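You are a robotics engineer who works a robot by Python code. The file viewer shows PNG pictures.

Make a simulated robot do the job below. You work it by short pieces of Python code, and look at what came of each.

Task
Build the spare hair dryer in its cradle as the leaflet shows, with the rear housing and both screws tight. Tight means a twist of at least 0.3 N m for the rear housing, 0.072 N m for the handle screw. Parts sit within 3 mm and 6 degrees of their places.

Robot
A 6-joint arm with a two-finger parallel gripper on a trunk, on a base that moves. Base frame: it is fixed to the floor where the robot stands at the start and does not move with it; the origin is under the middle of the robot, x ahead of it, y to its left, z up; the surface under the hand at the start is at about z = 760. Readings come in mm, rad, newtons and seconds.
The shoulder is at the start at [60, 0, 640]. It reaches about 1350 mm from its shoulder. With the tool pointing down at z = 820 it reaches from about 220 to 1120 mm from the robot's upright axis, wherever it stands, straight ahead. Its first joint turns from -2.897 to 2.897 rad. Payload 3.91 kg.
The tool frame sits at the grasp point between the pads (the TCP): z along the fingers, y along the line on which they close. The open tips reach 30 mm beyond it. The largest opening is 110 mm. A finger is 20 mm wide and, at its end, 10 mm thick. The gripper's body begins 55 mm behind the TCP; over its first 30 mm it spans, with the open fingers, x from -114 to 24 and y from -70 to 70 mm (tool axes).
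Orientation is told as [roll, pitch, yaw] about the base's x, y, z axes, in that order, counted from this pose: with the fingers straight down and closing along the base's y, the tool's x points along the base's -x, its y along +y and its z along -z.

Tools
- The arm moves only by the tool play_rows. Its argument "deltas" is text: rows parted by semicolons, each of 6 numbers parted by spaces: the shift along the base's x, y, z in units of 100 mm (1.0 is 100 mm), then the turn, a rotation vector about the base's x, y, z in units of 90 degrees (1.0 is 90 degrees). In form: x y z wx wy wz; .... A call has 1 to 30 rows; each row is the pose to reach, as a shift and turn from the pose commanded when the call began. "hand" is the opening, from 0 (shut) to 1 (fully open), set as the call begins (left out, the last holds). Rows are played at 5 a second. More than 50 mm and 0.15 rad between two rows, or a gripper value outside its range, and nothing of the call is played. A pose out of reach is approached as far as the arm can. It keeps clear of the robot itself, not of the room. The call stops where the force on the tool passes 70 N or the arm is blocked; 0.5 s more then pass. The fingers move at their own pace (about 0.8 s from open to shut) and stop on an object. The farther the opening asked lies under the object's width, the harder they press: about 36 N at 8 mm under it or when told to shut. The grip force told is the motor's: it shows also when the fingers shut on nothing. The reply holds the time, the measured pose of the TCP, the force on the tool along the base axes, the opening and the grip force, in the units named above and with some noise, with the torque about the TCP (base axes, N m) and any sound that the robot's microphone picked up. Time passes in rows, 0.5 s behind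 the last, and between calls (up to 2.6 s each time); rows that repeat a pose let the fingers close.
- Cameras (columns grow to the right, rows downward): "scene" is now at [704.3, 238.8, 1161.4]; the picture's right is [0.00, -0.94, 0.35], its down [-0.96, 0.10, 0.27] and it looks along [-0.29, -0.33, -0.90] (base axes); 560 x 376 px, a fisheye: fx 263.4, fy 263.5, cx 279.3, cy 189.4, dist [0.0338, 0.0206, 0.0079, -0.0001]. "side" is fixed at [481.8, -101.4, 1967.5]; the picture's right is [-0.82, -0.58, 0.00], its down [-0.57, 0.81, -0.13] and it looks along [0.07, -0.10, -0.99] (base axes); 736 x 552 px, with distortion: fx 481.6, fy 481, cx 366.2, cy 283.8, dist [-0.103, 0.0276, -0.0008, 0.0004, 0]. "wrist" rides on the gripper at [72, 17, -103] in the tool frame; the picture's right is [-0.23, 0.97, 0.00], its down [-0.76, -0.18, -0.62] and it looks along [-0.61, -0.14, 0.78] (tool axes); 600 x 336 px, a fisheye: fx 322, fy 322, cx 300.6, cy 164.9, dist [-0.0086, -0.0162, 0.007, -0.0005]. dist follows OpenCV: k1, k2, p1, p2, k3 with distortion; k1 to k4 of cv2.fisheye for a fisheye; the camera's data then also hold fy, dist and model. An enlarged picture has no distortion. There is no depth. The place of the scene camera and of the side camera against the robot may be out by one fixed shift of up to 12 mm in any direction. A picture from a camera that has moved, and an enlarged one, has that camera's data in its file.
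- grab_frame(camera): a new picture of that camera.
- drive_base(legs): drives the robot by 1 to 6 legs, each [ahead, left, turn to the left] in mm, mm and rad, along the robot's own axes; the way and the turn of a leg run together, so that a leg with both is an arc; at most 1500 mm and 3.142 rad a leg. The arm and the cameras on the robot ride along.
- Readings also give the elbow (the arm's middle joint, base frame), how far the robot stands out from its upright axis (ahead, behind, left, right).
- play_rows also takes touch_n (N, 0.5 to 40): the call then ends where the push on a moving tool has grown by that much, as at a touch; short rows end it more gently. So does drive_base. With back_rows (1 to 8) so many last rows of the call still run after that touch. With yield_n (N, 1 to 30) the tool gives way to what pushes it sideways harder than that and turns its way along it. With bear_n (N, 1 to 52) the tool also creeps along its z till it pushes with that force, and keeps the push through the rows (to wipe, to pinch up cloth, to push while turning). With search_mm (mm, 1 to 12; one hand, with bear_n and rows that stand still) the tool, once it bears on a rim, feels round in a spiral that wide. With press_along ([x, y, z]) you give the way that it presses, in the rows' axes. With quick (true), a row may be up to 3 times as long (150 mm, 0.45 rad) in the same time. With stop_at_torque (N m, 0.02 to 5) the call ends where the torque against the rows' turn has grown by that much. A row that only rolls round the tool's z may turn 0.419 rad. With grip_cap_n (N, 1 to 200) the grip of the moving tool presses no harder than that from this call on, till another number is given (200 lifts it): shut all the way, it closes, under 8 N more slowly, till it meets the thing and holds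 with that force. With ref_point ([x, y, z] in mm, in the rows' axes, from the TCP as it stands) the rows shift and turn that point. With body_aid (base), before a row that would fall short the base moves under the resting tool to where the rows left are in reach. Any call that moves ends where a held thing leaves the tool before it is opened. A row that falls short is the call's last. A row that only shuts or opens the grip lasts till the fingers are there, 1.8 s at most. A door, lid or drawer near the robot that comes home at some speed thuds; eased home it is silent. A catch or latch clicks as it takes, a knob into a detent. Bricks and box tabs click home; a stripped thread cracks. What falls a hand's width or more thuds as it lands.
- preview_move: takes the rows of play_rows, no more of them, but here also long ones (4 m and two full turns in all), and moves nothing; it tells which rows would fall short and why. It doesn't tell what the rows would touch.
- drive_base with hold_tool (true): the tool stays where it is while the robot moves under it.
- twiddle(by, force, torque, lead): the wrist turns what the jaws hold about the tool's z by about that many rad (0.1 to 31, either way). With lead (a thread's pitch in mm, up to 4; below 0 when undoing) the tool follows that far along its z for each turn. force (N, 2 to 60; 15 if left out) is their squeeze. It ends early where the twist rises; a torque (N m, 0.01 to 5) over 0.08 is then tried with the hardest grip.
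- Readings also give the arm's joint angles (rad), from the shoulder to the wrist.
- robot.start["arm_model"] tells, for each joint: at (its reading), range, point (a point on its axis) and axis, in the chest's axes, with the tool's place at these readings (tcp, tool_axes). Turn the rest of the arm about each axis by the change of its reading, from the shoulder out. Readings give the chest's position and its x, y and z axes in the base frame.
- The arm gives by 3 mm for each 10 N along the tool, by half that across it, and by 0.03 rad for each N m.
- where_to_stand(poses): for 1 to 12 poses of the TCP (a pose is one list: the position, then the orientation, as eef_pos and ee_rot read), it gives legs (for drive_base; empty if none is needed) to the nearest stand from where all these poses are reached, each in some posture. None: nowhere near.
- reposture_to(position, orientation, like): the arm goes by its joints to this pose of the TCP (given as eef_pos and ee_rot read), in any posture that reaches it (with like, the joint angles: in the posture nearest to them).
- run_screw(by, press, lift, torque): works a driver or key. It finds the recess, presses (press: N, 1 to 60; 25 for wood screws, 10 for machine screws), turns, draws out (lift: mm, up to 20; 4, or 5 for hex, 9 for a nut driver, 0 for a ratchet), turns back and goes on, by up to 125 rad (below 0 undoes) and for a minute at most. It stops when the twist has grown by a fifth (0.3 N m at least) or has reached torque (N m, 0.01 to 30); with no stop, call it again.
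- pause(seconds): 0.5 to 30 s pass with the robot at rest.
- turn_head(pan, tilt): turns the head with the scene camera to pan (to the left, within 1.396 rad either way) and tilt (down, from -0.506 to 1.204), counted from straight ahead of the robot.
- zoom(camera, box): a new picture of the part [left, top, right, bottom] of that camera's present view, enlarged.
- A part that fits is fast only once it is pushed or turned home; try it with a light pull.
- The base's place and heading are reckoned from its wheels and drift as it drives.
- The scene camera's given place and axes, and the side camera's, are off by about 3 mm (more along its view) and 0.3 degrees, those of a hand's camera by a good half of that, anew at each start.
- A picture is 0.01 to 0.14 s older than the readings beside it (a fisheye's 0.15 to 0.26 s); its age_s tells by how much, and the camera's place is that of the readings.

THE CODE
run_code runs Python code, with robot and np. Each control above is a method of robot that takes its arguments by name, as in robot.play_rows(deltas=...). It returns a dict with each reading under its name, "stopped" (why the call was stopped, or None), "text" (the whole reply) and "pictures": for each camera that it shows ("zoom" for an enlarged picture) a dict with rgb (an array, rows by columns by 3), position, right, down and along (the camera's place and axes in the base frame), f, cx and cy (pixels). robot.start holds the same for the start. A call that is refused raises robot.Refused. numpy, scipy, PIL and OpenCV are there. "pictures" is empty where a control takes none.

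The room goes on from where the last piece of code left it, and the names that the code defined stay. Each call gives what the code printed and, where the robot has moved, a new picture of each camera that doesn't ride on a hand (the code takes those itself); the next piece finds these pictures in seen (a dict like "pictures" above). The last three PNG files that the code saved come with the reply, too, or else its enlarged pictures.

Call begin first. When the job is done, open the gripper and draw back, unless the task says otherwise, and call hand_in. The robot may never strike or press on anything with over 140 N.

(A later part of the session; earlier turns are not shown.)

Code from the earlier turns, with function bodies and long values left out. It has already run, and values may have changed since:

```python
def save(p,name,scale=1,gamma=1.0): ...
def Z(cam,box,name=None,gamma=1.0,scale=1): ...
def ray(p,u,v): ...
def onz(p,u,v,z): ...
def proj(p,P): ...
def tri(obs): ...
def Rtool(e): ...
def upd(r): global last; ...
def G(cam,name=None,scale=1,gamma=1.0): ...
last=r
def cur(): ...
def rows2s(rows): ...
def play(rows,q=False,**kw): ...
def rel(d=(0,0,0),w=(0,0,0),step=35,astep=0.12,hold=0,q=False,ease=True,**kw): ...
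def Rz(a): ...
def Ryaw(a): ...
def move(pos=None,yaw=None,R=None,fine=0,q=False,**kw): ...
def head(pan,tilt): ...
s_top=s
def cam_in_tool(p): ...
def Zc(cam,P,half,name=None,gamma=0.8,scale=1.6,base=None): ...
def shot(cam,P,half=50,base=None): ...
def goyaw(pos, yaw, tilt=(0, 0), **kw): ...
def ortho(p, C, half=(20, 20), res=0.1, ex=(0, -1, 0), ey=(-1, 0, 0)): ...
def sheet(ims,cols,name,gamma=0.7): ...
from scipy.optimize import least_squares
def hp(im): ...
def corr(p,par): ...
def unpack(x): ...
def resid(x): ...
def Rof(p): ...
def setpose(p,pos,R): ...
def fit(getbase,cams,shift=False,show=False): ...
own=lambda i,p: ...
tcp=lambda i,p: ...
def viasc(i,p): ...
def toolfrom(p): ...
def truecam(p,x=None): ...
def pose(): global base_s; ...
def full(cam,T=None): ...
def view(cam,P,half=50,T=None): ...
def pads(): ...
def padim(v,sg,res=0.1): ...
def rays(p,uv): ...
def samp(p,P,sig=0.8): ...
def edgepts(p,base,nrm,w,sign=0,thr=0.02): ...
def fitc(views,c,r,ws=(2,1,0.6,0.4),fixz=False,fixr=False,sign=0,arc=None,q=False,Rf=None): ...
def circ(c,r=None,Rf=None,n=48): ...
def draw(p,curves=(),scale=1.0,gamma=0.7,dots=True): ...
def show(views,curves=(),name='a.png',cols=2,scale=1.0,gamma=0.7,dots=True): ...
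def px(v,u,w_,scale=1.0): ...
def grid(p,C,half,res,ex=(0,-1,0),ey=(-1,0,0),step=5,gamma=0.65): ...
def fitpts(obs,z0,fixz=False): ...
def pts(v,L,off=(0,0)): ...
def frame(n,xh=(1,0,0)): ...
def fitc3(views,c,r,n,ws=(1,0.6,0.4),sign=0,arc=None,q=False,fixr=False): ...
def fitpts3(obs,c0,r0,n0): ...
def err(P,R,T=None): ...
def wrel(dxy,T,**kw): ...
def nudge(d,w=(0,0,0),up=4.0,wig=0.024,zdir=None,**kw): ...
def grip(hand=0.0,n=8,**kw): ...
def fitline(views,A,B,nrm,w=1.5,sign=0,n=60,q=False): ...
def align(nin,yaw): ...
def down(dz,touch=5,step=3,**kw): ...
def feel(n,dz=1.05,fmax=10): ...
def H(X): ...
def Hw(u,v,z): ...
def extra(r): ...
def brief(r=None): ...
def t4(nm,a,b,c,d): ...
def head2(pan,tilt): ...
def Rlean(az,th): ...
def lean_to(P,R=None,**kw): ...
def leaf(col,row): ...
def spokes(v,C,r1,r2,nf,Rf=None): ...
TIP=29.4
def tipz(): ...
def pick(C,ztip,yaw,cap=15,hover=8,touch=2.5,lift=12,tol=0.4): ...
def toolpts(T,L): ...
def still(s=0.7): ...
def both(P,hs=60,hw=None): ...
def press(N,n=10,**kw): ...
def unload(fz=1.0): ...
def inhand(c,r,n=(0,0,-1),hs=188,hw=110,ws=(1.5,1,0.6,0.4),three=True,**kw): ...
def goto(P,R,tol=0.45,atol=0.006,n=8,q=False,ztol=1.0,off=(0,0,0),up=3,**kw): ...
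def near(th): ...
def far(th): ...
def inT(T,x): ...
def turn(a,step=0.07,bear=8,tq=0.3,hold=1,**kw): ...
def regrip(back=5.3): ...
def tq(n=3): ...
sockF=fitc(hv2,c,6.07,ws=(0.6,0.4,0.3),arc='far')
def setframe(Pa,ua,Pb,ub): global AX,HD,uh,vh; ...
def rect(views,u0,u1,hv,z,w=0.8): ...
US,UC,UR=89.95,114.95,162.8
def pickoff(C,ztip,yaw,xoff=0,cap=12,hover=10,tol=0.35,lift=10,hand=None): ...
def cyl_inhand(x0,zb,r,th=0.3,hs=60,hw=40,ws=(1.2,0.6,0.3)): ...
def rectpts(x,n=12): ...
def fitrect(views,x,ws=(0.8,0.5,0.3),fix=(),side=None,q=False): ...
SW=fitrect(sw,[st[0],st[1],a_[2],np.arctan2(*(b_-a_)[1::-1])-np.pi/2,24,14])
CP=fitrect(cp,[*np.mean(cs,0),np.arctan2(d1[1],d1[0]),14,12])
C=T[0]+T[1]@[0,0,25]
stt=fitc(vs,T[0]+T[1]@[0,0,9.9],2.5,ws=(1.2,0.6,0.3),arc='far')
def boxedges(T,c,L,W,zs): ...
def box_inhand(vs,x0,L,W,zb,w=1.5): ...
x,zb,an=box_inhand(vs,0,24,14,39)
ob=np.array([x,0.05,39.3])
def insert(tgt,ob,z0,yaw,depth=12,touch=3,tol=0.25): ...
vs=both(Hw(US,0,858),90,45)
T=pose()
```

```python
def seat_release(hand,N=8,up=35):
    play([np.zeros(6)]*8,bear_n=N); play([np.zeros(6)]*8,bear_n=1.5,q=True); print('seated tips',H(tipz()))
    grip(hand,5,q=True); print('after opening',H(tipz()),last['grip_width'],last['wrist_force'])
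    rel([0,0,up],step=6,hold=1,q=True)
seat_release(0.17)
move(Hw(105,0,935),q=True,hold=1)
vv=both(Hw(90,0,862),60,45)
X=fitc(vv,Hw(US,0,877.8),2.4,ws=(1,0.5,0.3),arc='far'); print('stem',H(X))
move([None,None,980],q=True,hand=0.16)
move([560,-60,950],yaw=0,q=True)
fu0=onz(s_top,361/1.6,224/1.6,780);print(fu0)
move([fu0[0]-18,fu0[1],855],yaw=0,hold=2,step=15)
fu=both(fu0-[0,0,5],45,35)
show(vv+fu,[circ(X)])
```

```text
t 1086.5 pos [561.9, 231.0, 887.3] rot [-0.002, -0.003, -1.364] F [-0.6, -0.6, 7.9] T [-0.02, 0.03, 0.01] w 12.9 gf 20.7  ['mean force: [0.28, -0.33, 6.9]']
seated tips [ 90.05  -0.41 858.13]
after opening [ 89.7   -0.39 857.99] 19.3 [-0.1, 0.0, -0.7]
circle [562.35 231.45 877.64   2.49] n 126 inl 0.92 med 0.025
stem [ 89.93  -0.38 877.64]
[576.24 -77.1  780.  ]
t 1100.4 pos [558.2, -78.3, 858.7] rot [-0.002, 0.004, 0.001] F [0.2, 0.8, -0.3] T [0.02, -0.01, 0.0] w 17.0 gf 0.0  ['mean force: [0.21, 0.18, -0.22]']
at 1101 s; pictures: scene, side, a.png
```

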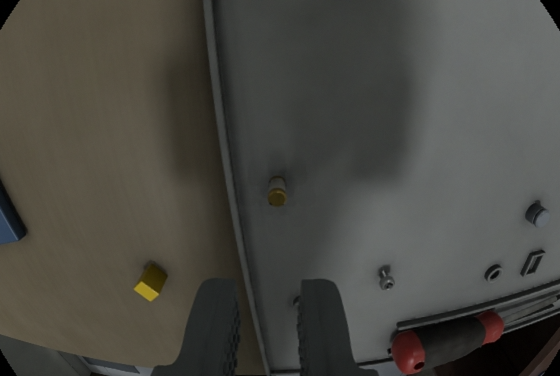

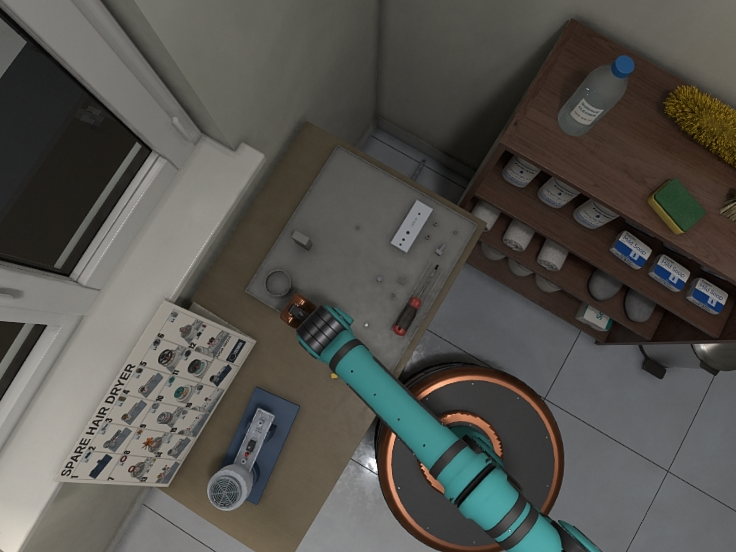

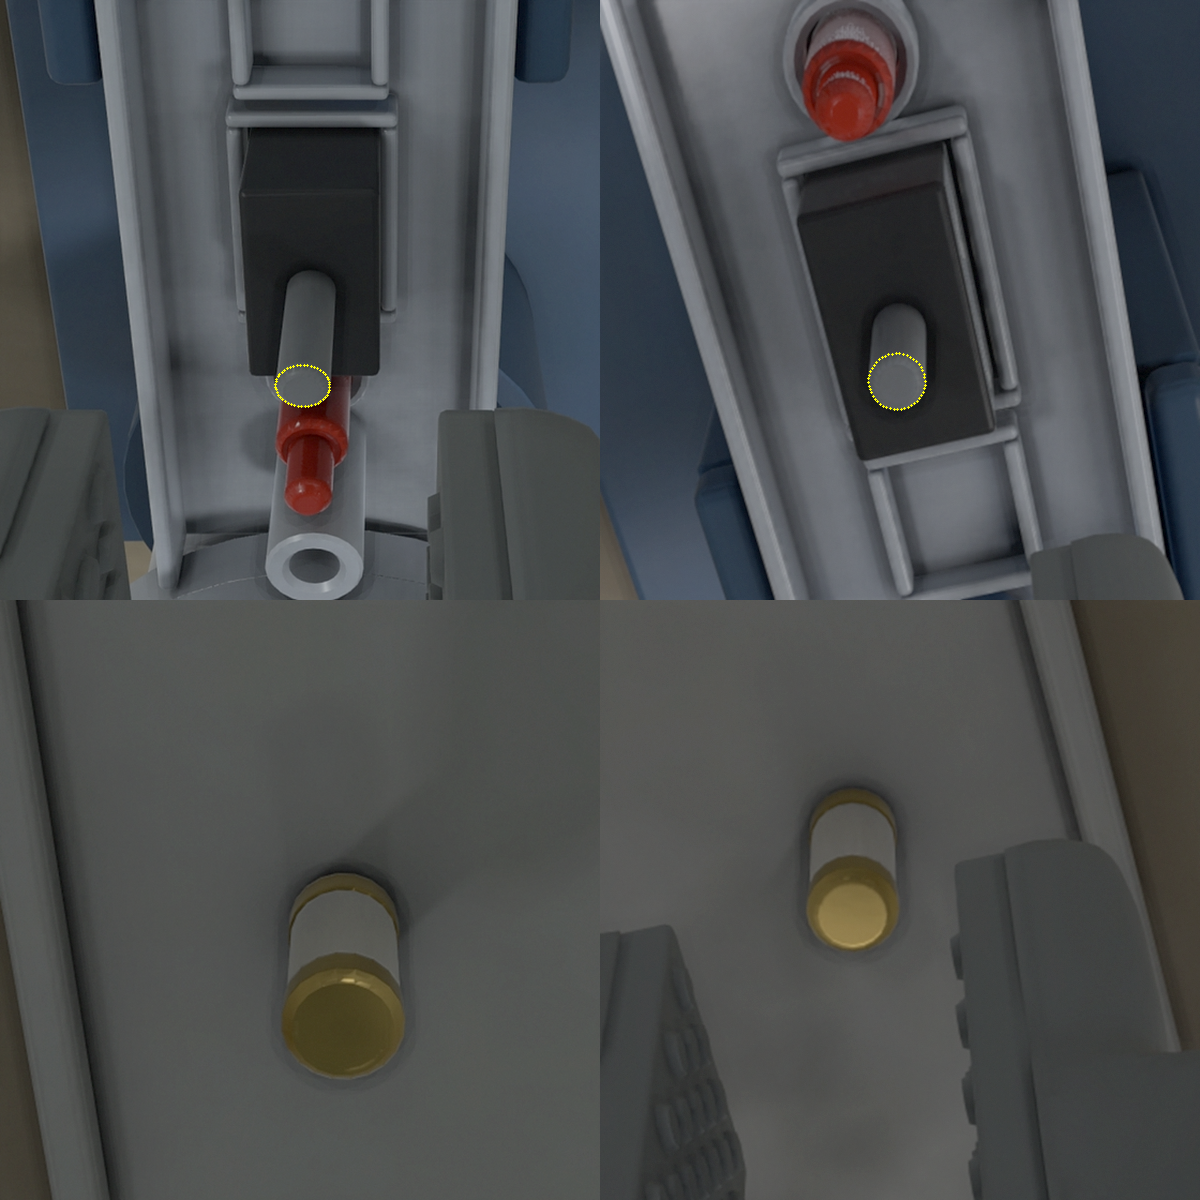

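```python
c,e=tri([px(fu[0],343,428),px(fu[1],253,315)]);print(c,e)
FU=fitc(fu,c-[0,0,0.8],4,ws=(0.6,0.4,0.25),arc='far')
FB=fitc(fu,[FU[0],FU[1],767],4,ws=(0.6,0.4,0.25),arc=near(0.3))
def pick(C,ztip,yaw,cap=15,hover=8,touch=2.5,lift=12,tol=0.4,to=0.0):
    goto([C[0],C[1],ztip+hover],yaw,off=[0,0,TIP],tol=tol)
    z=tipz()[2]; r=down(z-ztip,touch,step=1.5,hold=2,q=True)
    t=tipz(); print('tips',t,'off',(t[:2]-np.array(C[:2])).round(2))
    if r['stopped']: raise RuntimeError('touch on the way down')
    grip(to,8,grip_cap_n=cap); print('tips at grip',tipz())
    if lift: rel([0,0,lift],step=4,hold=2)
def pickoff(C,ztip,yaw,xoff=0,cap=12,hover=10,tol=0.35,lift=10,hand=None,to=0.0):
    R=Ryaw(yaw); P=np.r_[C[:2],0]-R[:,0]*xoff
    move([P[0],P[1],ztip+hover+TIP+22],yaw=yaw,q=True,step=15,**({'hand':hand} if hand else {}))
    pick(P,ztip,yaw,cap=cap,hover=hover,tol=tol,lift=lift,to=to)
pickoff(FU,775.6,-1.49,xoff=-2.0,hover=12,hand=0.15,to=0.033,cap=15)
move([None,None,960],step=20,q=True)
move(Hw(150,0,960),yaw=HD,step=25,q=True)
move(Hw(125,0,935),yaw=HD,step=15,hold=2)
offb,vs,b=cyl_inhand(-2,38,4.0)
show(vs,[circ(b)])
```

```text
[571.27 -79.89 784.38] [0.0, 0.0]
circle [571.03 -79.87 782.89   4.02] n 126 inl 0.88 med 0.053
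circle [571.02 -79.87 766.59   3.95] n 97 inl 0.89 med 0.022
  goto 6 err [0.04 0.21 0.3 ] [ 3.6 -4.5 -0.3] F [-0.5, -0.3, -0.6]
tips [570.94 -77.38 775.6 ] off [0.06 0.49]
t 1117.9 pos [571.2, -77.9, 804.3] rot [0.0, -0.002, -1.492] F [0.3, 0.6, -0.3] T [0.01, -0.02, 0.0] w 7.0 gf 13.9  ['mean force: [0.0, 0.03, -0.04]']
tips at grip [571.06 -77.41 775.36]
t 1119.4 pos [571.6, -77.5, 816.5] rot [0.0, -0.002, -1.492] F [-0.2, -1.0, 0.5] T [0.02, 0.01, 0.02] w 7.0 gf 14.4  ['mean force: [0.59, 0.27, 0.26]']
t 1126.7 pos [568.6, 197.3, 933.6] rot [0.005, 0.004, -1.365] F [-0.1, -0.1, 0.5] T [0.02, 0.0, 0.0] w 7.0 gf 13.6  ['mean force: [-0.14, 0.22, 0.04]']
circle [570.38 195.65 896.44   4.  ] n 97 inl 0.99 med 0.028
bottom in hand [-2.03  0.25 37.54  4.  ]
at 1127 s; pictures: scene, side, a.png
```

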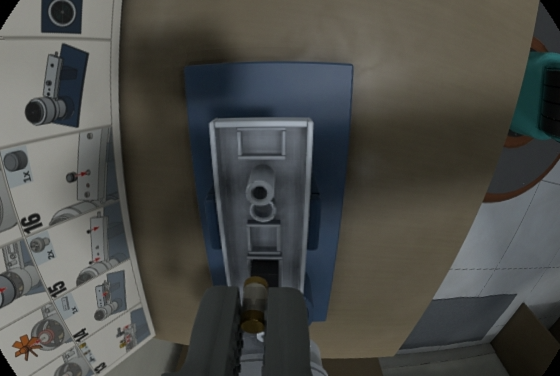

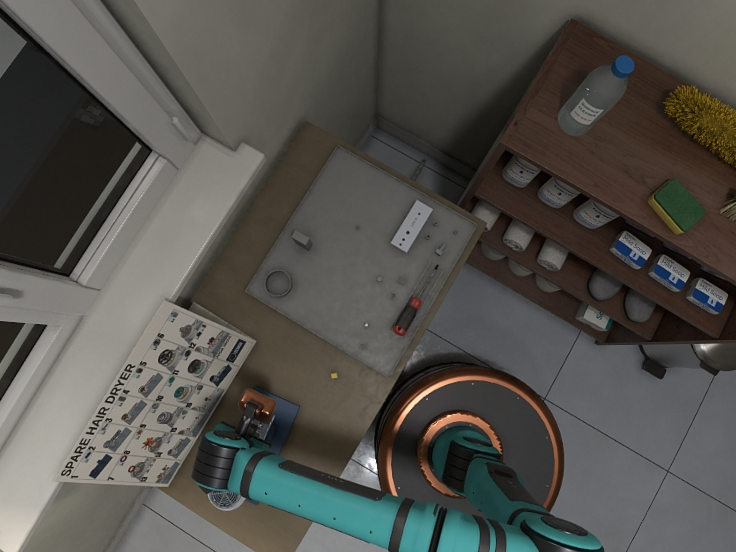

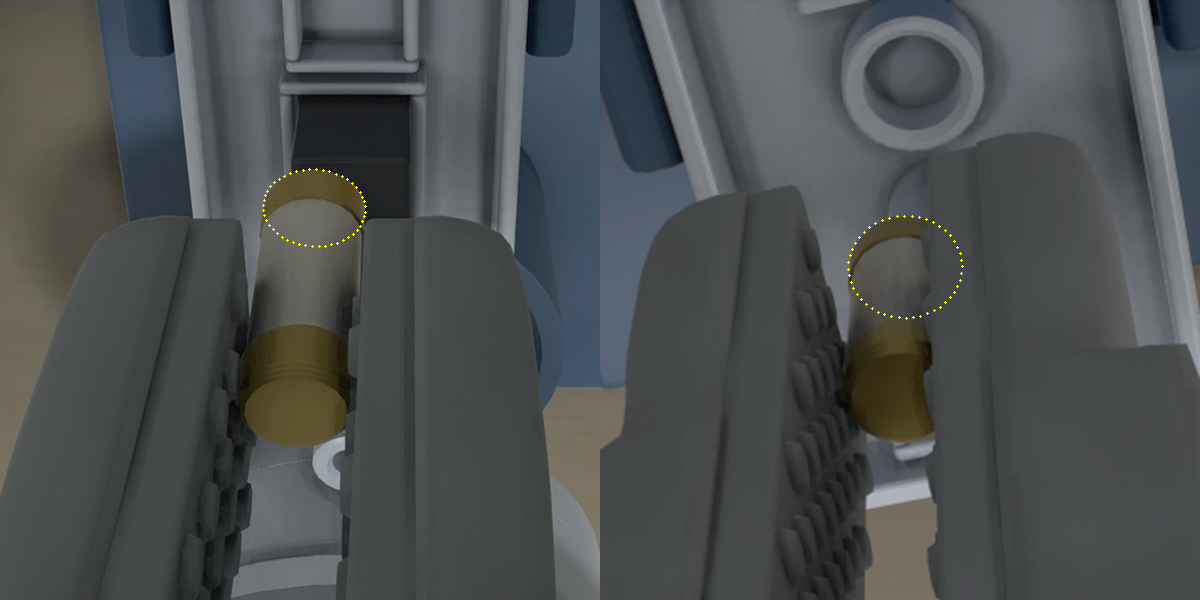

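```python
s2=fitc(vs[1:],sockF[:3],6.05,ws=(0.8,0.4,0.25),fixz=True,fixr=True); print(H(s2),H(sockF))
ob=np.array([offb[0],offb[1],38.5])
def insert(tgt,ob,z0,yaw,zseat=848.3,touch=3,tol=0.25,tries=2):
    R=Ryaw(yaw) if np.isscalar(yaw) else yaw
    move(np.r_[tgt[:2],z0+22]-R@ob,R=R,q=True,step=10)
    goto(np.r_[tgt[:2],z0],R,off=ob,tol=tol,step=8,n=12)
    z=z0
    for i in range(tries):
        r=down(z-zseat+4.5,touch+i,step=1.1)
        T=pose();X=T[0]+T[1]@ob;z=X[2];print('bottom',H(X))
        if z<zseat+0.8: break
    return X
X=insert((s2+sockF)/2,ob,856.5,HD)
```

```text
circle [571.29 190.79 854.17   6.15] n 120 inl 0.97 med 0.029
[131.56  -0.02 854.17] [131.9    0.05 854.17]
  goto 12 err [-0.14 -0.26  0.41] [-4.1 -1.6  1.4] F [0.2, -0.9, -0.4]
t 1151.2 pos [571.0, 193.2, 887.3] rot [-0.001, 0.004, -1.366] F [1.4, -0.8, 0.6] T [-0.05, -0.01, 0.03] w 7.0 gf 14.1 STOP stopped in row 11: the force on the tool changed by as much as was ask []
bottom [131.28   0.7  848.22]
at 1151 s; pictures: scene, side
```

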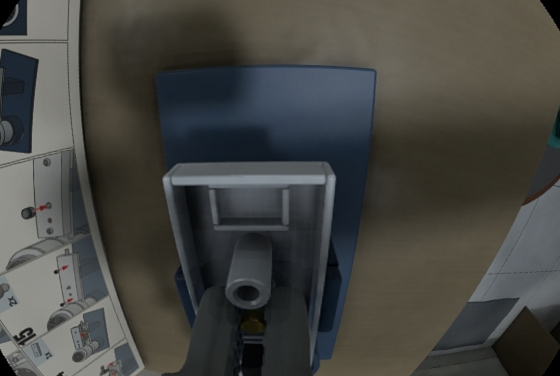

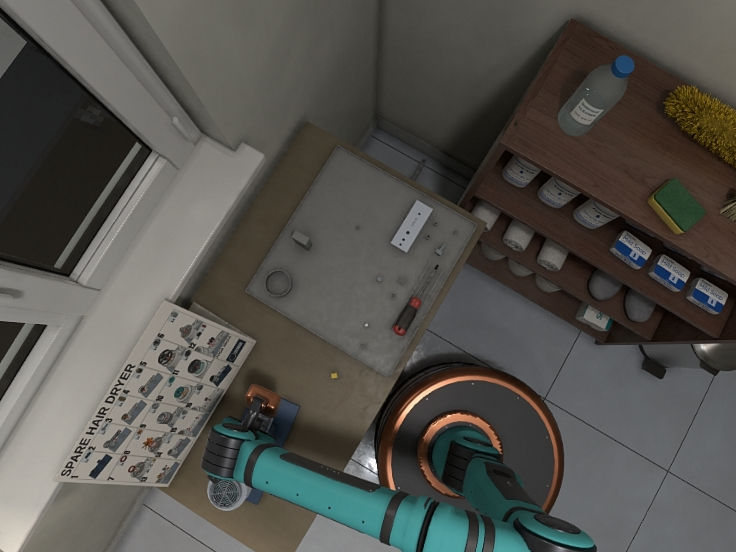

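```python
seat_release(0.125,N=5)
move([None,None,960],q=True,hand=0.2)
goyaw([515,12,950],CP[3],q=True)
move([515,12,850],q=True,step=15,hold=1)
cp=both(CP[:3],45,32); CP=fitrect(cp,CP,ws=(1.2,0.6,0.3))
pickoff(CP,770.6,CP[3],hover=12,cap=20)
move([None,None,960],step=20,q=True)
move(Hw(150,0,960),yaw=HD,step=25,q=True)
move(Hw(110,0,935),yaw=HD,step=15,hold=2)
still(); T=pose(); C=T[0]+T[1]@[0,0,30]; vs=[view('scene',C,65,T),view('wrist',C,42,T)]
x,zb,an=box_inhand(vs,0,14,12,39)
pv=[view('scene',Hw(UC+8,0,853),50,T)]
show(vs+pv,[boxedges(T,[x,0],14,12,(zb,21.7)),rectpts([*Hw(UC,0,853),HD,18,16]),circ(Hw(146.9,0,867.8),5.5)],gamma=0.6,cols=3,scale=0.8)
```

```text
t 1152.9 pos [570.9, 193.2, 887.3] rot [-0.001, 0.004, -1.366] F [0.2, -1.8, 4.3] T [-0.07, 0.03, 0.01] w 7.0 gf 13.3  ['mean force: [0.41, -1.21, 4.45]']
seated tips [129.26   0.36 857.32]
after opening [129.04   0.29 856.53] 13.7 [-0.5, -0.8, -0.4]
rect [503.51   1.05 777.85] deg -137.4 [14.01 11.99] inl 0.97
  goto 6 err [0.09 0.22 0.94] [-2.  -2.9  1. ] F [-0.9, -0.6, 0.8]
tips [503.62   1.14 771.47] off [0.11 0.09]
t 1179.0 pos [504.1, 1.1, 800.7] rot [-0.001, 0.002, -2.399] F [-0.3, 0.2, -0.1] T [0.01, 0.01, -0.03] w 11.1 gf 17.0  ['mean force: [-0.12, 0.09, 0.23]']
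tips at grip [503.37   1.14 770.49]
t 1180.5 pos [503.6, -0.5, 810.3] rot [-0.001, 0.002, -2.399] F [0.4, 0.9, -0.1] T [0.01, -0.02, 0.01] w 11.1 gf 17.2  ['mean force: [0.05, -0.06, 0.24]']
t 1187.4 pos [567.8, 212.2, 934.8] rot [-0.001, -0.001, -1.362] F [0.3, -0.9, 0.1] T [0.01, -0.01, 0.02] w 11.1 gf 17.9  ['mean force: [-0.03, 0.11, -0.2]']
box in hand x 0.14 zb 38.93 turn [-0.01  0.01]
at 1188 s; pictures: scene, side, a.png
```

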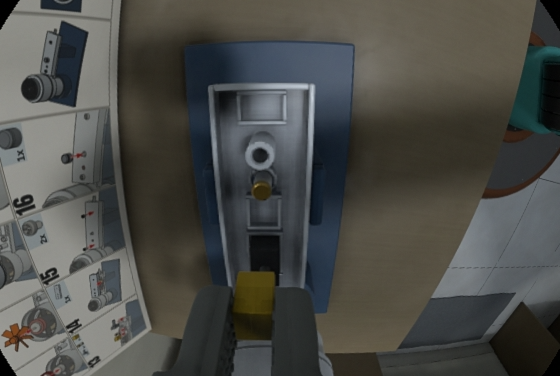

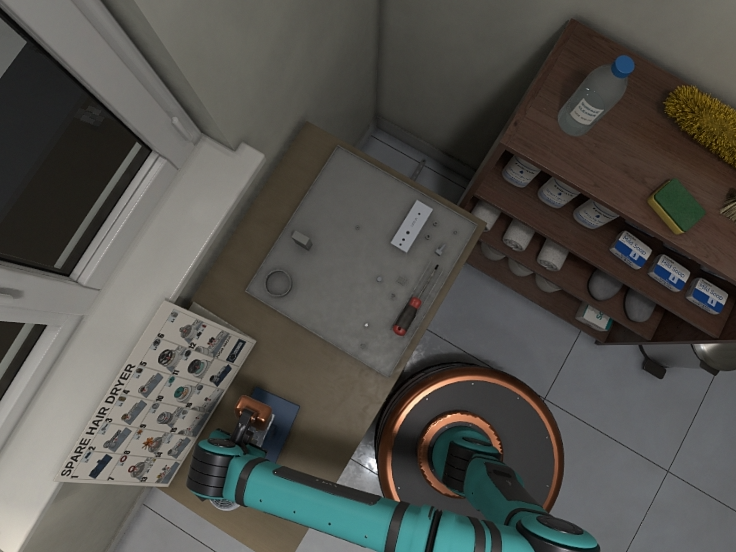

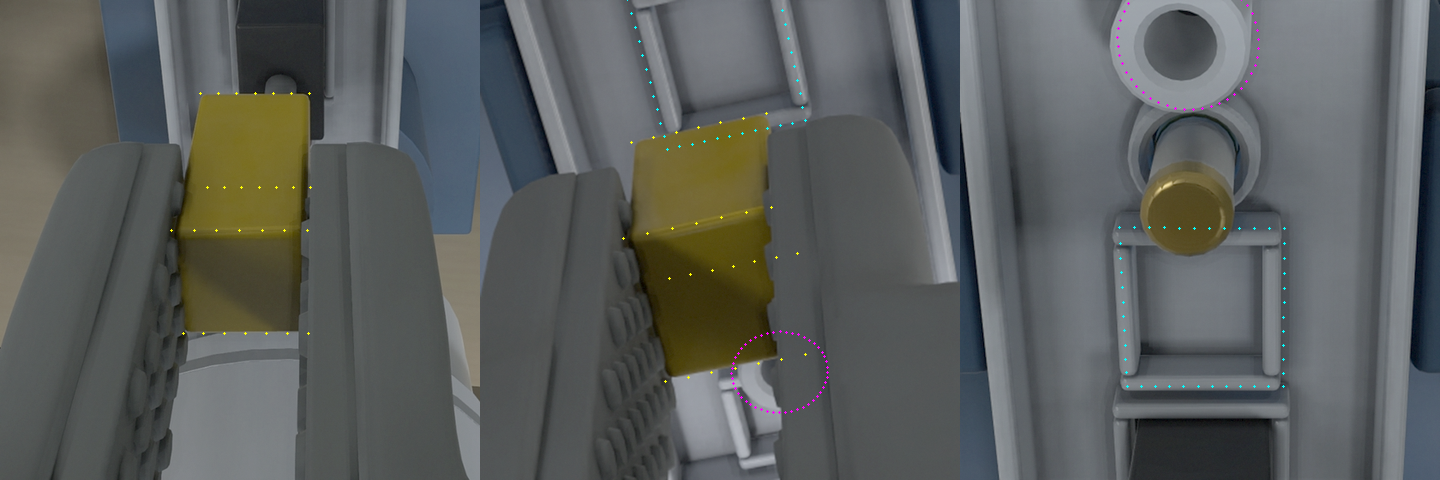

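```python
pk=fitrect(pv,[*Hw(UC-0.2,0.5,852.8),HD,18.0,16.0],ws=(0.5,0.3),fix=(2,3)); print(H(pk))
ob=np.array([x,0.05,39.5])
X=insert(pk,ob,855.5,HD)
```

```text
rect [568.34 207.59 852.8 ] deg -78.07 [18.08 16.37] inl 0.94
[114.52   0.55 852.8 ]
  goto 4 err [ 0.04 -0.21  0.13] [ 4.1 -1.3 -1.4] F [-0.3, 0.3, 0.4]
t 1198.7 pos [568.5, 207.7, 888.3] rot [-0.003, -0.004, -1.361] F [-0.5, 0.4, 1.3] T [0.03, -0.02, 0.01] w 11.1 gf 18.0 STOP stopped in row 10: the force on the tool changed by as much as was ask []
bottom [115.01   0.2  848.41]
at 1199 s; pictures: scene, side
```

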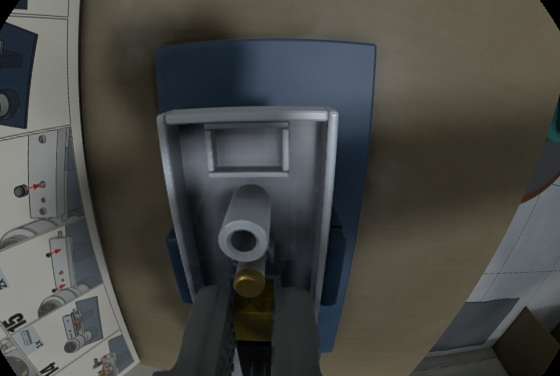

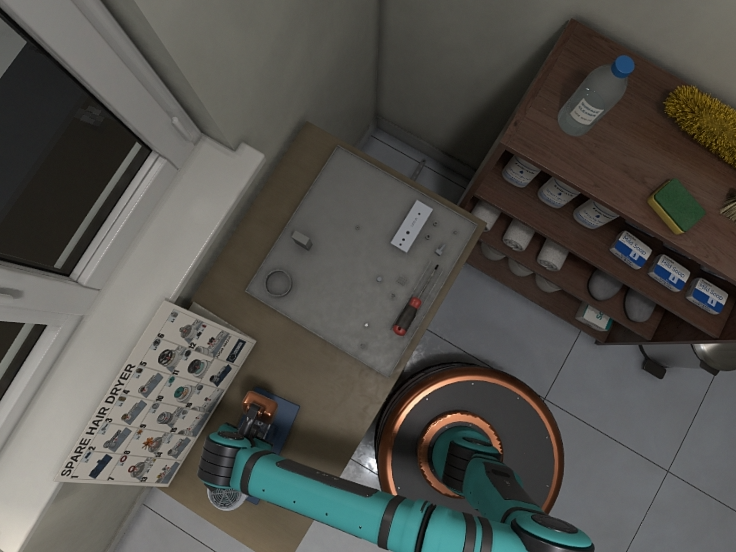

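```python
r=seat_release(0.155)
still(0.6)
print(cur())
P=Hw(115,0.2,855)
vs=both(P,45,45)
show(vs,[],'a.png')
```

```text
t 1200.5 pos [568.4, 207.7, 888.2] rot [-0.002, -0.003, -1.361] F [0.1, -0.5, 6.5] T [-0.04, -0.03, 0.02] w 11.1 gf 18.0  ['mean force: [-0.3, 1.0, 7.29]']
seated tips [115.06   0.21 858.46]
after opening [115.18   0.15 857.73] 17.0 [0.1, -1.1, 0.2]
(array([568.4, 205.8, 922.2]), array([[-0.21,  0.98, -0.  ],
       [ 0.98,  0.21, -0.  ],
       [-0.  , -0.  , -1.  ]]))
at 1207 s; pictures: scene, side, a.png
```

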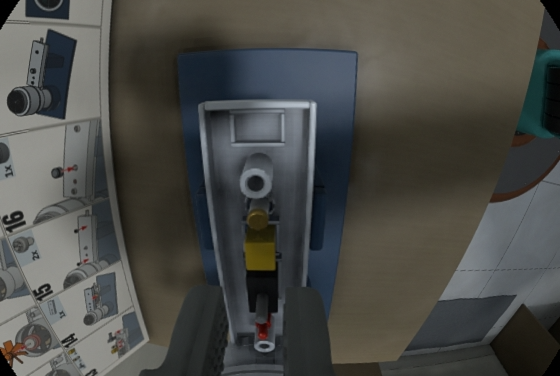

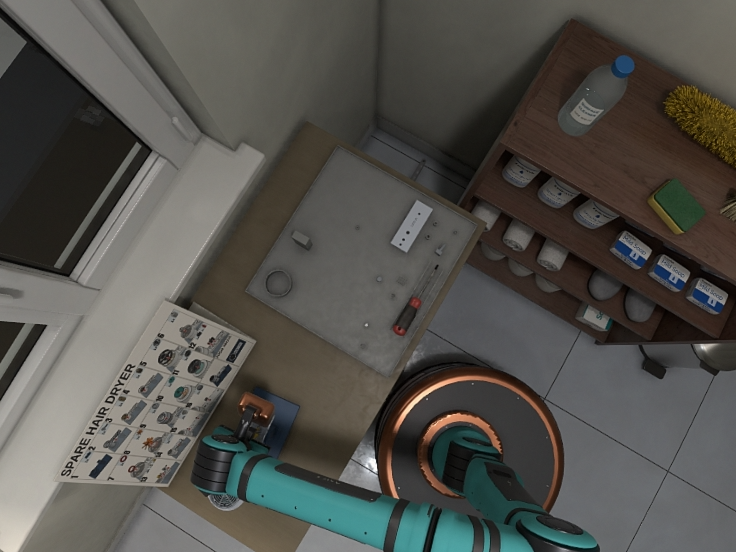

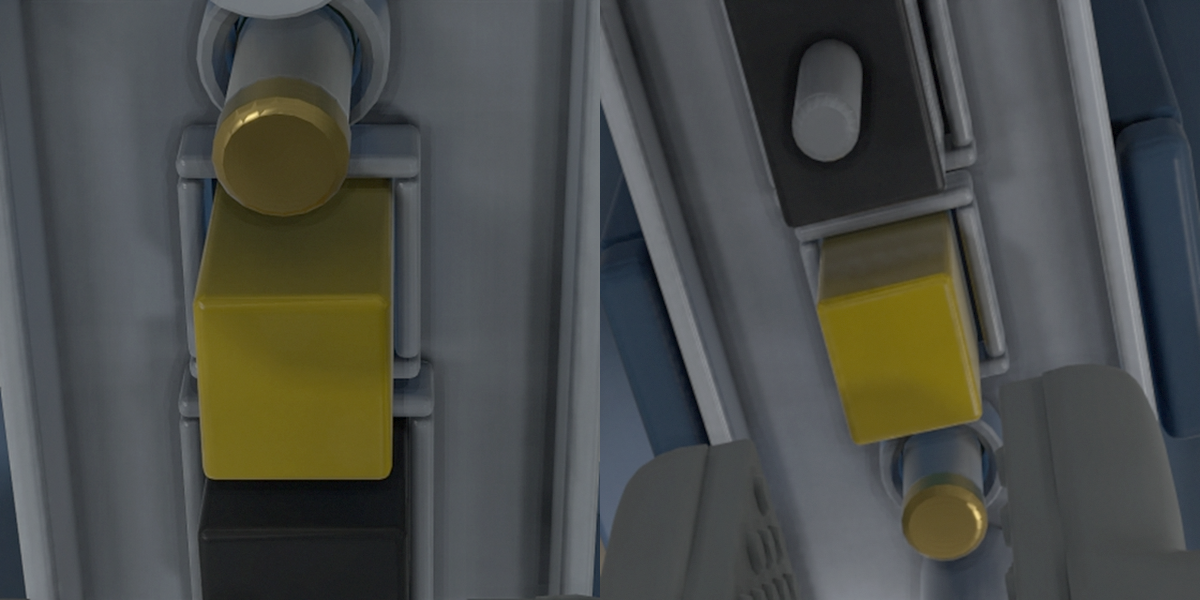

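```python
p,R=cur()
move([p[0],p[1],1000],R=R)
print(cur())
```

```text
t 1208.4 pos [568.6, 206.7, 999.6] rot [-0.003, -0.004, -1.363] F [0.4, -0.6, 0.2] T [0.01, -0.04, -0.04] w 17.0 gf 0.1  []
(array([568.6, 206.7, 999.6]), array([[-0.21,  0.98, -0.  ],
       [ 0.98,  0.21, -0.  ],
       [-0.  , -0.  , -1.  ]]))
at 1208 s; pictures: scene, side
```

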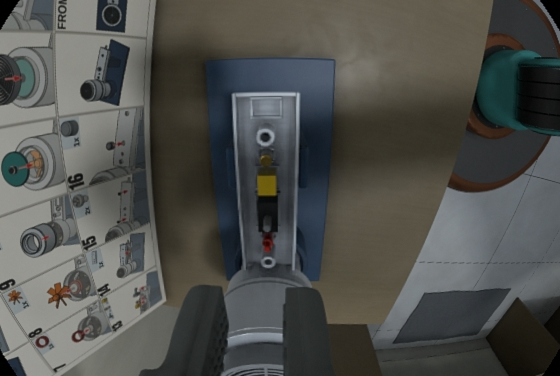

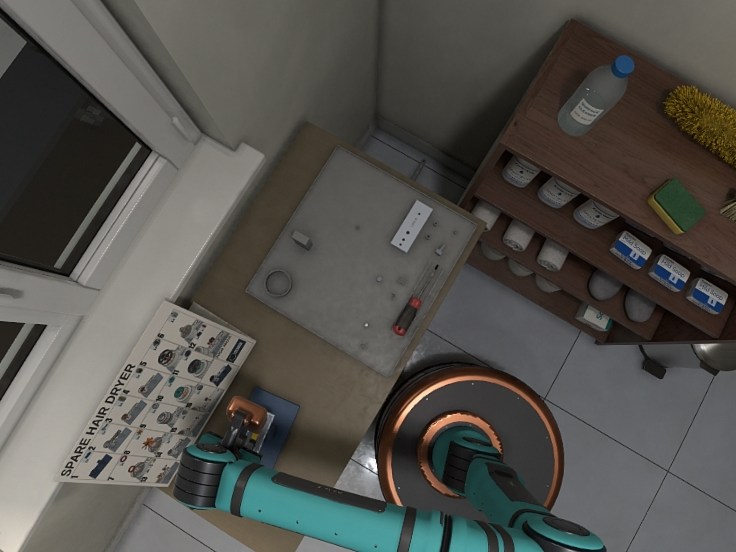

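```python
YT=np.radians(-85.3)
r=goyaw([475,-360,1000],YT)
r=move([475,-375,900],yaw=YT,hold=2,hand=0.35)
vs=both([470,-410,772],60,60)
show(vs,[],'a.png')
print(last['joint angles'])
```

```text
t 1213.3 pos [474.2, -357.0, 1000.8] rot [0.006, 0.001, -1.491] F [0.2, -0.1, -1.0] T [0.01, 0.04, 0.0] w 17.0 gf 0.0  ['mean force: [-0.01, -0.05, -0.12]']
t 1214.8 pos [475.1, -376.1, 899.8] rot [-0.005, 0.007, -1.492] F [-0.3, 0.4, 0.1] T [-0.02, 0.01, 0.0] w 38.2 gf 0.1  ['mean force: [-0.03, -0.41, -0.29]']
[0.738, -0.037, 0.0, 1.927, 0.002, 1.257, 0.754]
at 1216 s; pictures: scene, side, a.png
```

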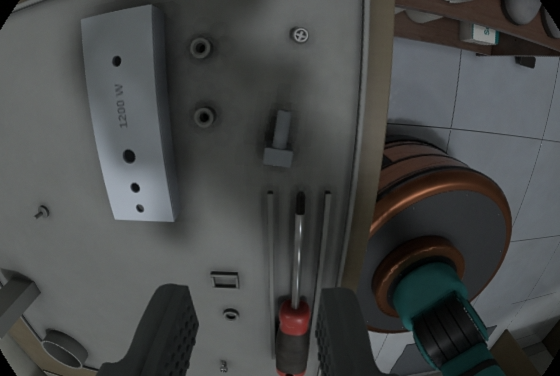

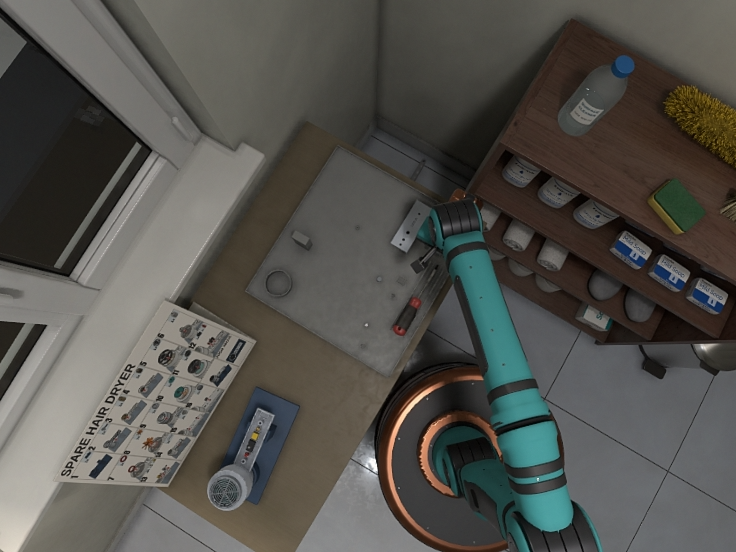

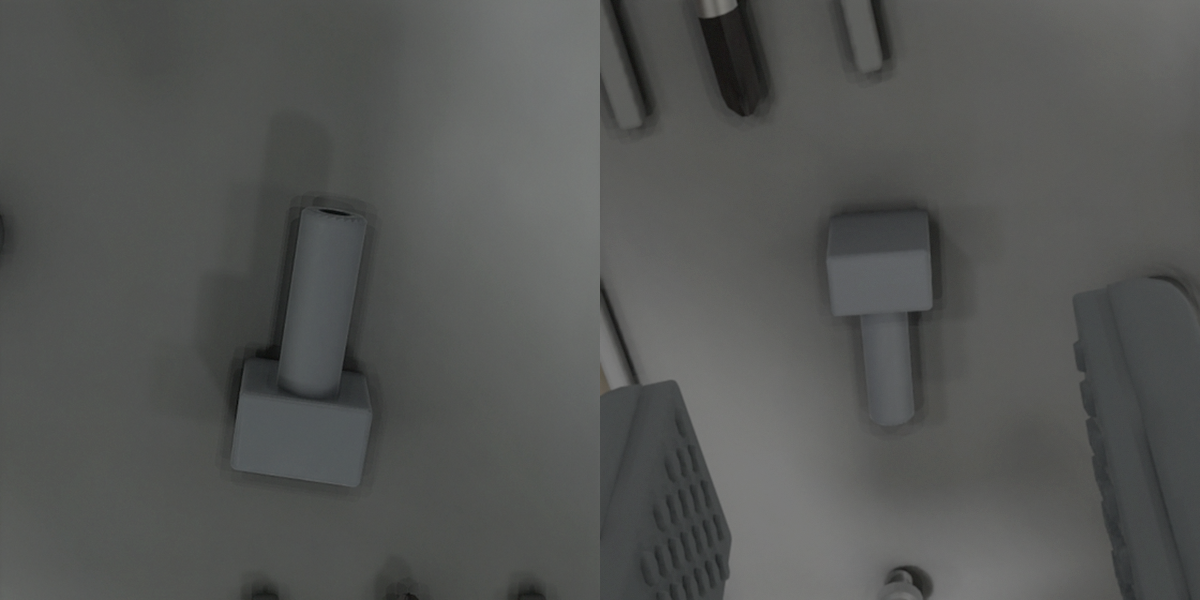

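```python
s,w=vs
A=[((236,392),(933,308)),((372,408),(831,315)),((359,487),(827,258)),((230,469),(931,254))]
Q=[]
for a,b in A:
    X,e=tri([px(s,*a),px(w,b[0]-600,b[1])]); print(X,e); Q.append(X)
Q=np.array(Q); c=Q.mean(0); d=(Q[0]+Q[1]-Q[2]-Q[3]); yaw=np.arctan2(d[1],d[0]); print(c,np.degrees(yaw))
vs=[view('scene',c,40),view('wrist',c,35)]
xr=fitrect(vs,[*c,yaw,10,16],ws=(0.8,0.5,0.3))
show(vs,[rectpts(xr)],'a.png',gamma=0.55)
```

```text
[ 476.9  -403.28  784.06] [0.16, 0.16]
[ 460.65 -402.44  783.38] [0.16, 0.16]
[ 461.5  -392.68  784.15] [0.07, 0.07]
[ 477.41 -394.01  784.9 ] [0.2, 0.2]
[ 469.11 -398.1   784.12] -94.07419087105586
rect [ 468.99 -398.    783.79] deg -94.3 [ 9.97 16.05] inl 0.99
at 1216 s; pictures: a.png
```

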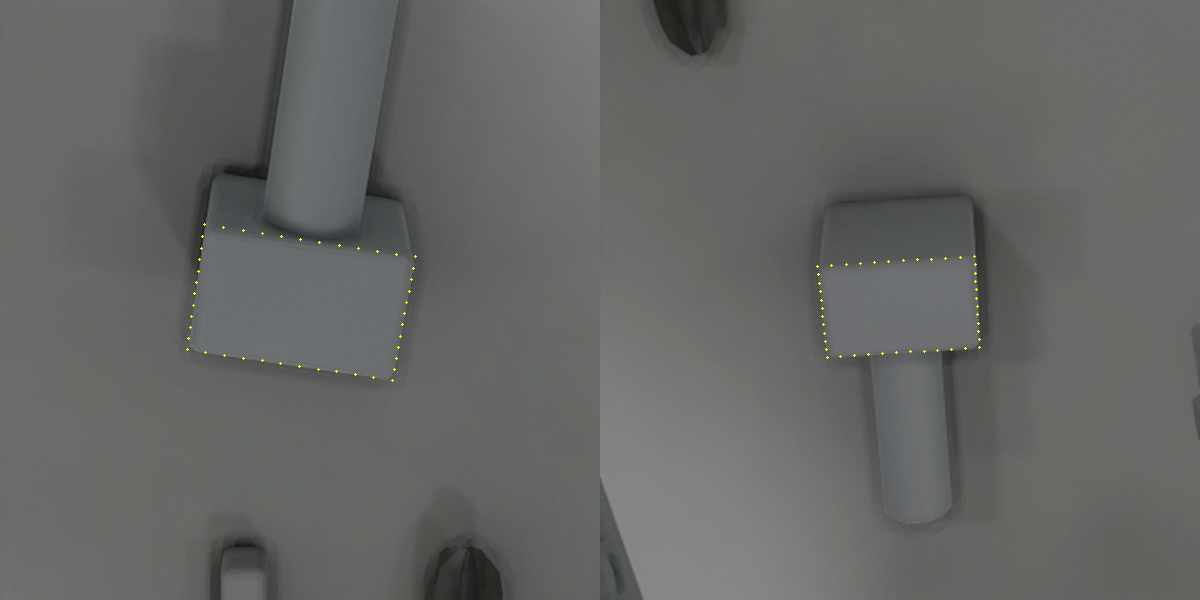

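```python
pickoff(xr[:3],776.4,xr[3],xoff=0,cap=20,hover=12,hand=0.25,lift=14)
still(); T=pose()
C=T[0]+T[1]@[0,0,TIP+5]
vs=[view('scene',C,70,T),view('wrist',C,45,T)]
ob=box_inhand(vs,0,10,16,TIP+10.3)
show(vs,[boxedges(T,[ob[0],0],10,16,[ob[1],ob[1]-18])],'a.png',gamma=0.55)
```

```text
goto 5 err [ 0.19 -0.16  0.31] [-2.5  2.5  3.1] F [-0.2, -0.8, -0.1]
tips [ 468.9  -398.14  776.7 ] off [-0.09 -0.14]
t 1229.6 pos [468.8, -398.8, 805.3] rot [-0.002, -0.002, -1.649] F [-0.3, -0.2, 0.2] T [0.01, -0.04, 0.01] w 15.3 gf 17.6  ['mean force: [-0.04, -0.01, -0.05]']
tips at grip [ 468.17 -398.75  776.43]
t 1231.5 pos [468.3, -397.7, 820.6] rot [-0.002, -0.002, -1.649] F [-0.5, 0.9, -0.3] T [0.0, 0.01, 0.04] w 15.3 gf 17.9  ['mean force: [-0.26, -0.06, -0.07]']
box in hand x 0.07 zb 39.35 turn [-0.01 -0.  ]
at 1232 s; pictures: scene, side, a.png
```

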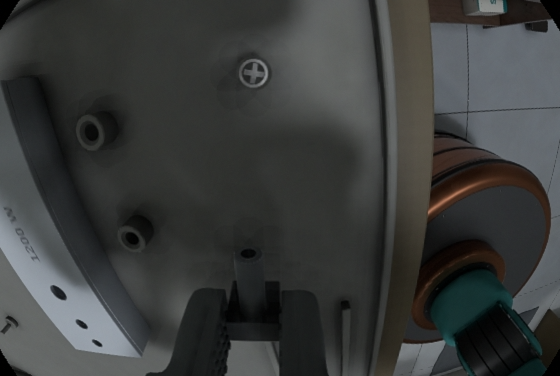

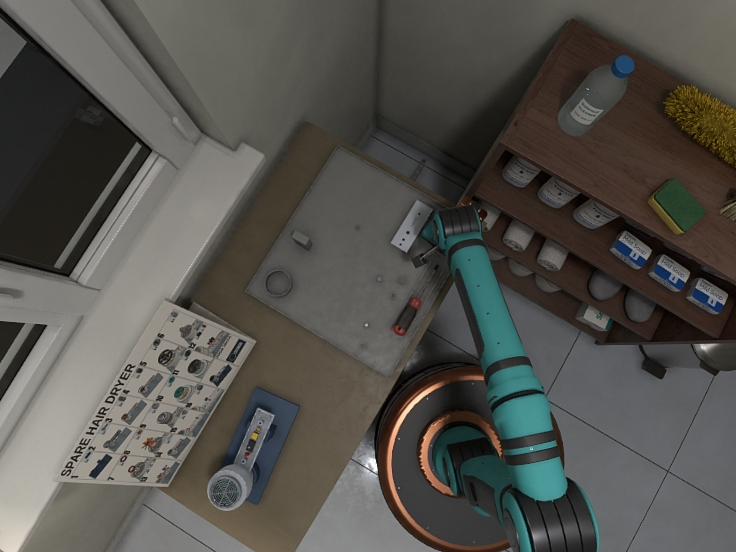

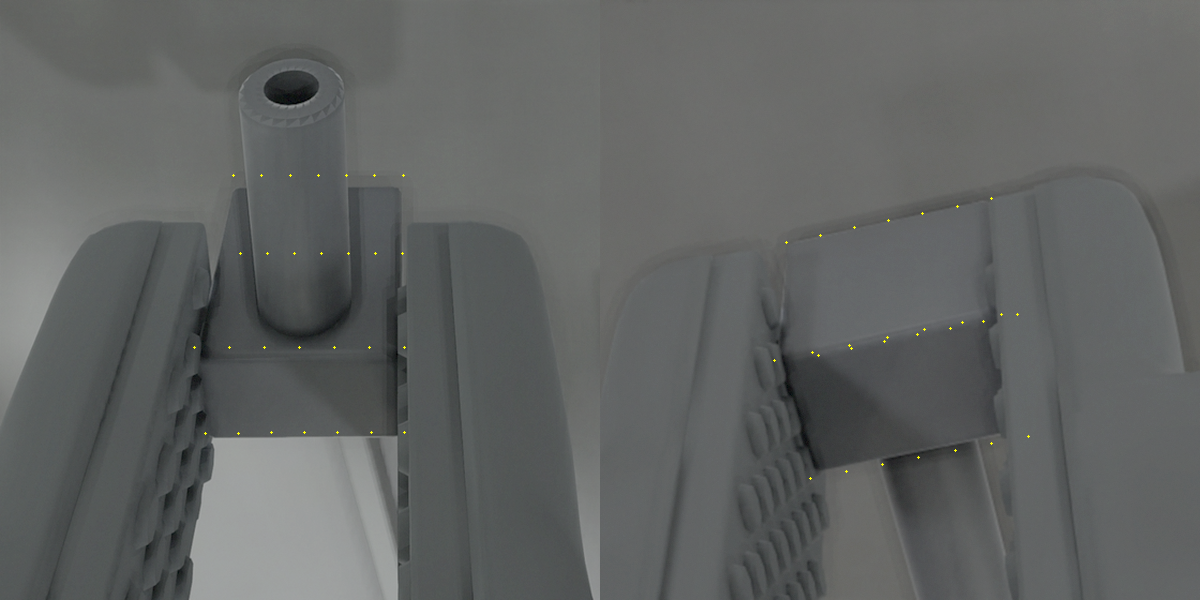

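```python
s,w=vs
def rayT(o):
    o_,d=ray(*o); return T[1].T@(o_-T[0]),T[1].T@d
obs=[(px(s,243,188),-1,0),(px(s,395,188),-1,0),(px(s,215,358),-1,1),(px(s,390,358),-1,1),(px(s,220,436.5),1,1),(px(s,390,435.5),1,1),
     (px(w,195,241.5),1,0),(px(w,380,201.5),1,0),(px(w,200,353),1,1),(px(w,380,314),1,1),(px(w,225,467),-1,1),(px(w,390,435),-1,1)]
def f(y):
    o=[]
    for ob_,sx,top in obs:
        o_,d=rayT(ob_); c=np.array([y[0],y[1]])+np.array([[np.cos(y[2]),np.sin(y[2])],[-np.sin(y[2]),np.cos(y[2])]])@np.array([sx*4.9,-top*17.8-0.1])
        n=np.array([d[2],-d[0]]);n/=np.linalg.norm(n); o.append((c-o_[[0,2]])@n)
    return o
so=least_squares(f,[0,39.7,0]); print(so.x,np.round(so.fun,2))
```

```text
[ 0.54 38.94 -0.01] [-0.33 -0.33 -0.01 -0.01  0.27  0.34  0.21  0.15  0.18  0.03 -0.22 -0.2 ]
at 1232 s; pictures: none, as the robot has not moved
```

```python
obR=np.array([0.55,0,39.5])
p,R=cur(); move([p[0],p[1],970],R=R,q=True)
P=Hw(135,0.3,965); move(P,yaw=HD,q=True)
move(Hw(135,0.3,930),yaw=HD,hold=2,step=15)
vs=both(Hw(158,0.3,856),45,45)
pk=Hw(UR,0.4,853)
show(vs,[rectpts([*pk,HD,10.9,16.8]),rectpts([*pk,HD,14.6,20]),circ(Hw(146.7,0.4,867.9),5.5)],'a.png',gamma=0.6)
```

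```text
t 1240.4 pos [570.3, 186.8, 930.1] rot [-0.007, -0.008, -1.356] F [-0.8, 0.1, 0.1] T [0.03, 0.02, -0.03] w 15.3 gf 17.5  ['mean force: [0.13, -0.49, 0.1]']
at 1241 s; pictures: scene, side, a.png
```

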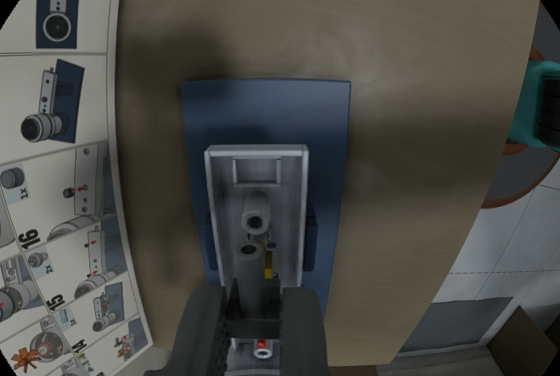

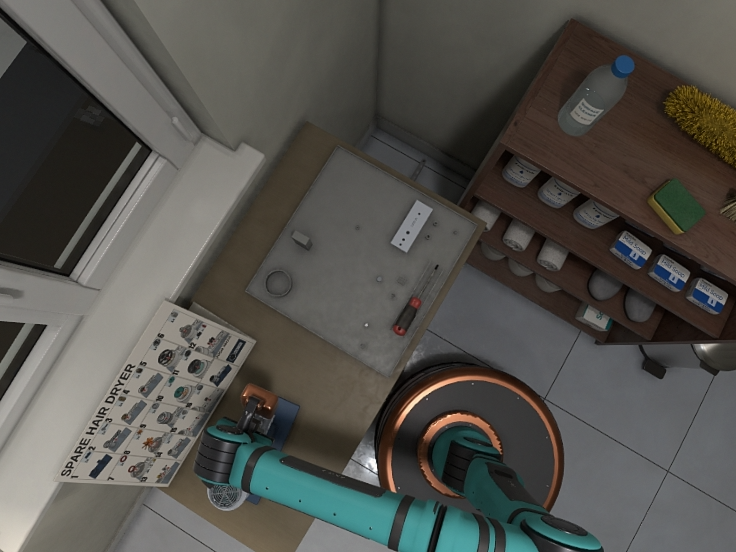

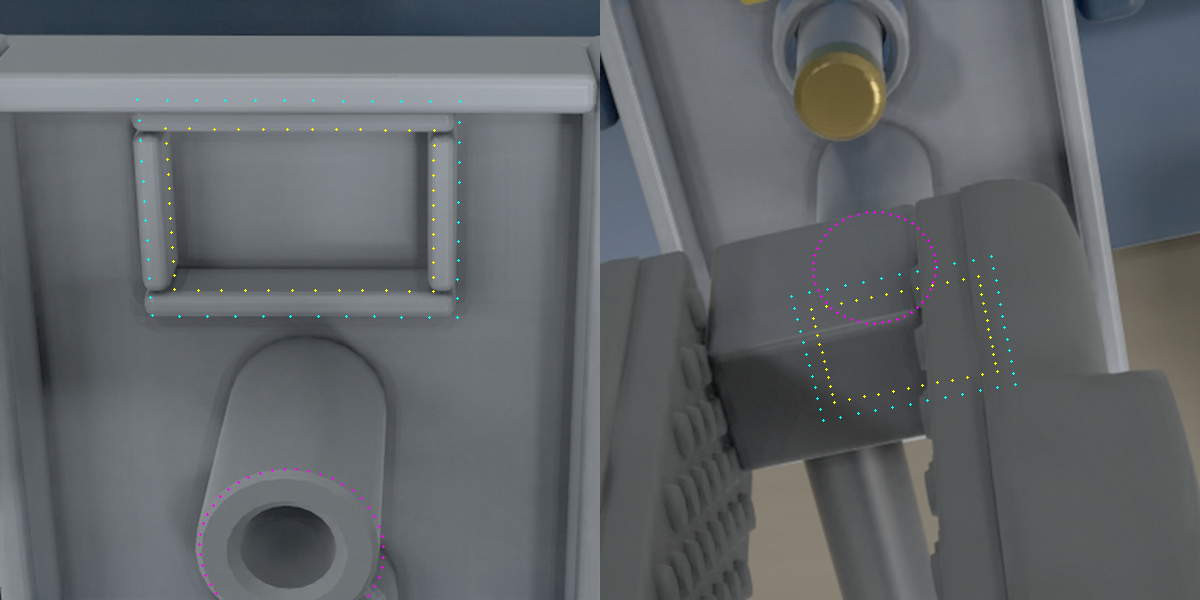

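```python
xp=fitrect(vs[:1],[*pk,HD,10.9,16.8],ws=(0.5,0.3),fix=(2,)); print(H(xp))
pc=fitc(vs[:1],Hw(146.7,0.4,867.9),5.5,ws=(0.6,0.3),fixz=True); print(H(pc))
tg=Hw(H(xp)[0],H(xp)[1],0)
X=insert(tg,obR,856.5,HD,zseat=848.3,touch=3,tol=0.25)
vs=both(Hw(162,0.3,858),55,45)
show(vs,[],'a.png',gamma=0.6)
```

```text
rect [578.2  160.37 853.  ] deg -77.91 [10.89 16.17] inl 0.98
[162.76   0.48 853.  ]
circle [575.12 176.05 867.9    5.46] n 81 inl 0.9 med 0.023
[146.77   0.7  867.9 ]
  goto 12 err [-0.3   0.01  0.47] [ 4.7 -1.5 -0.6] F [-0.1, 0.0, -0.5]
t 1264.9 pos [577.9, 159.6, 887.5] rot [-0.002, -0.005, -1.363] F [0.6, -0.5, 0.7] T [0.01, 0.02, -0.01] w 15.3 gf 17.4 STOP stopped in row 11: the force on the tool changed by as much as was ask []
bottom [163.07   0.64 847.77]
at 1266 s; pictures: scene, side, a.png
```

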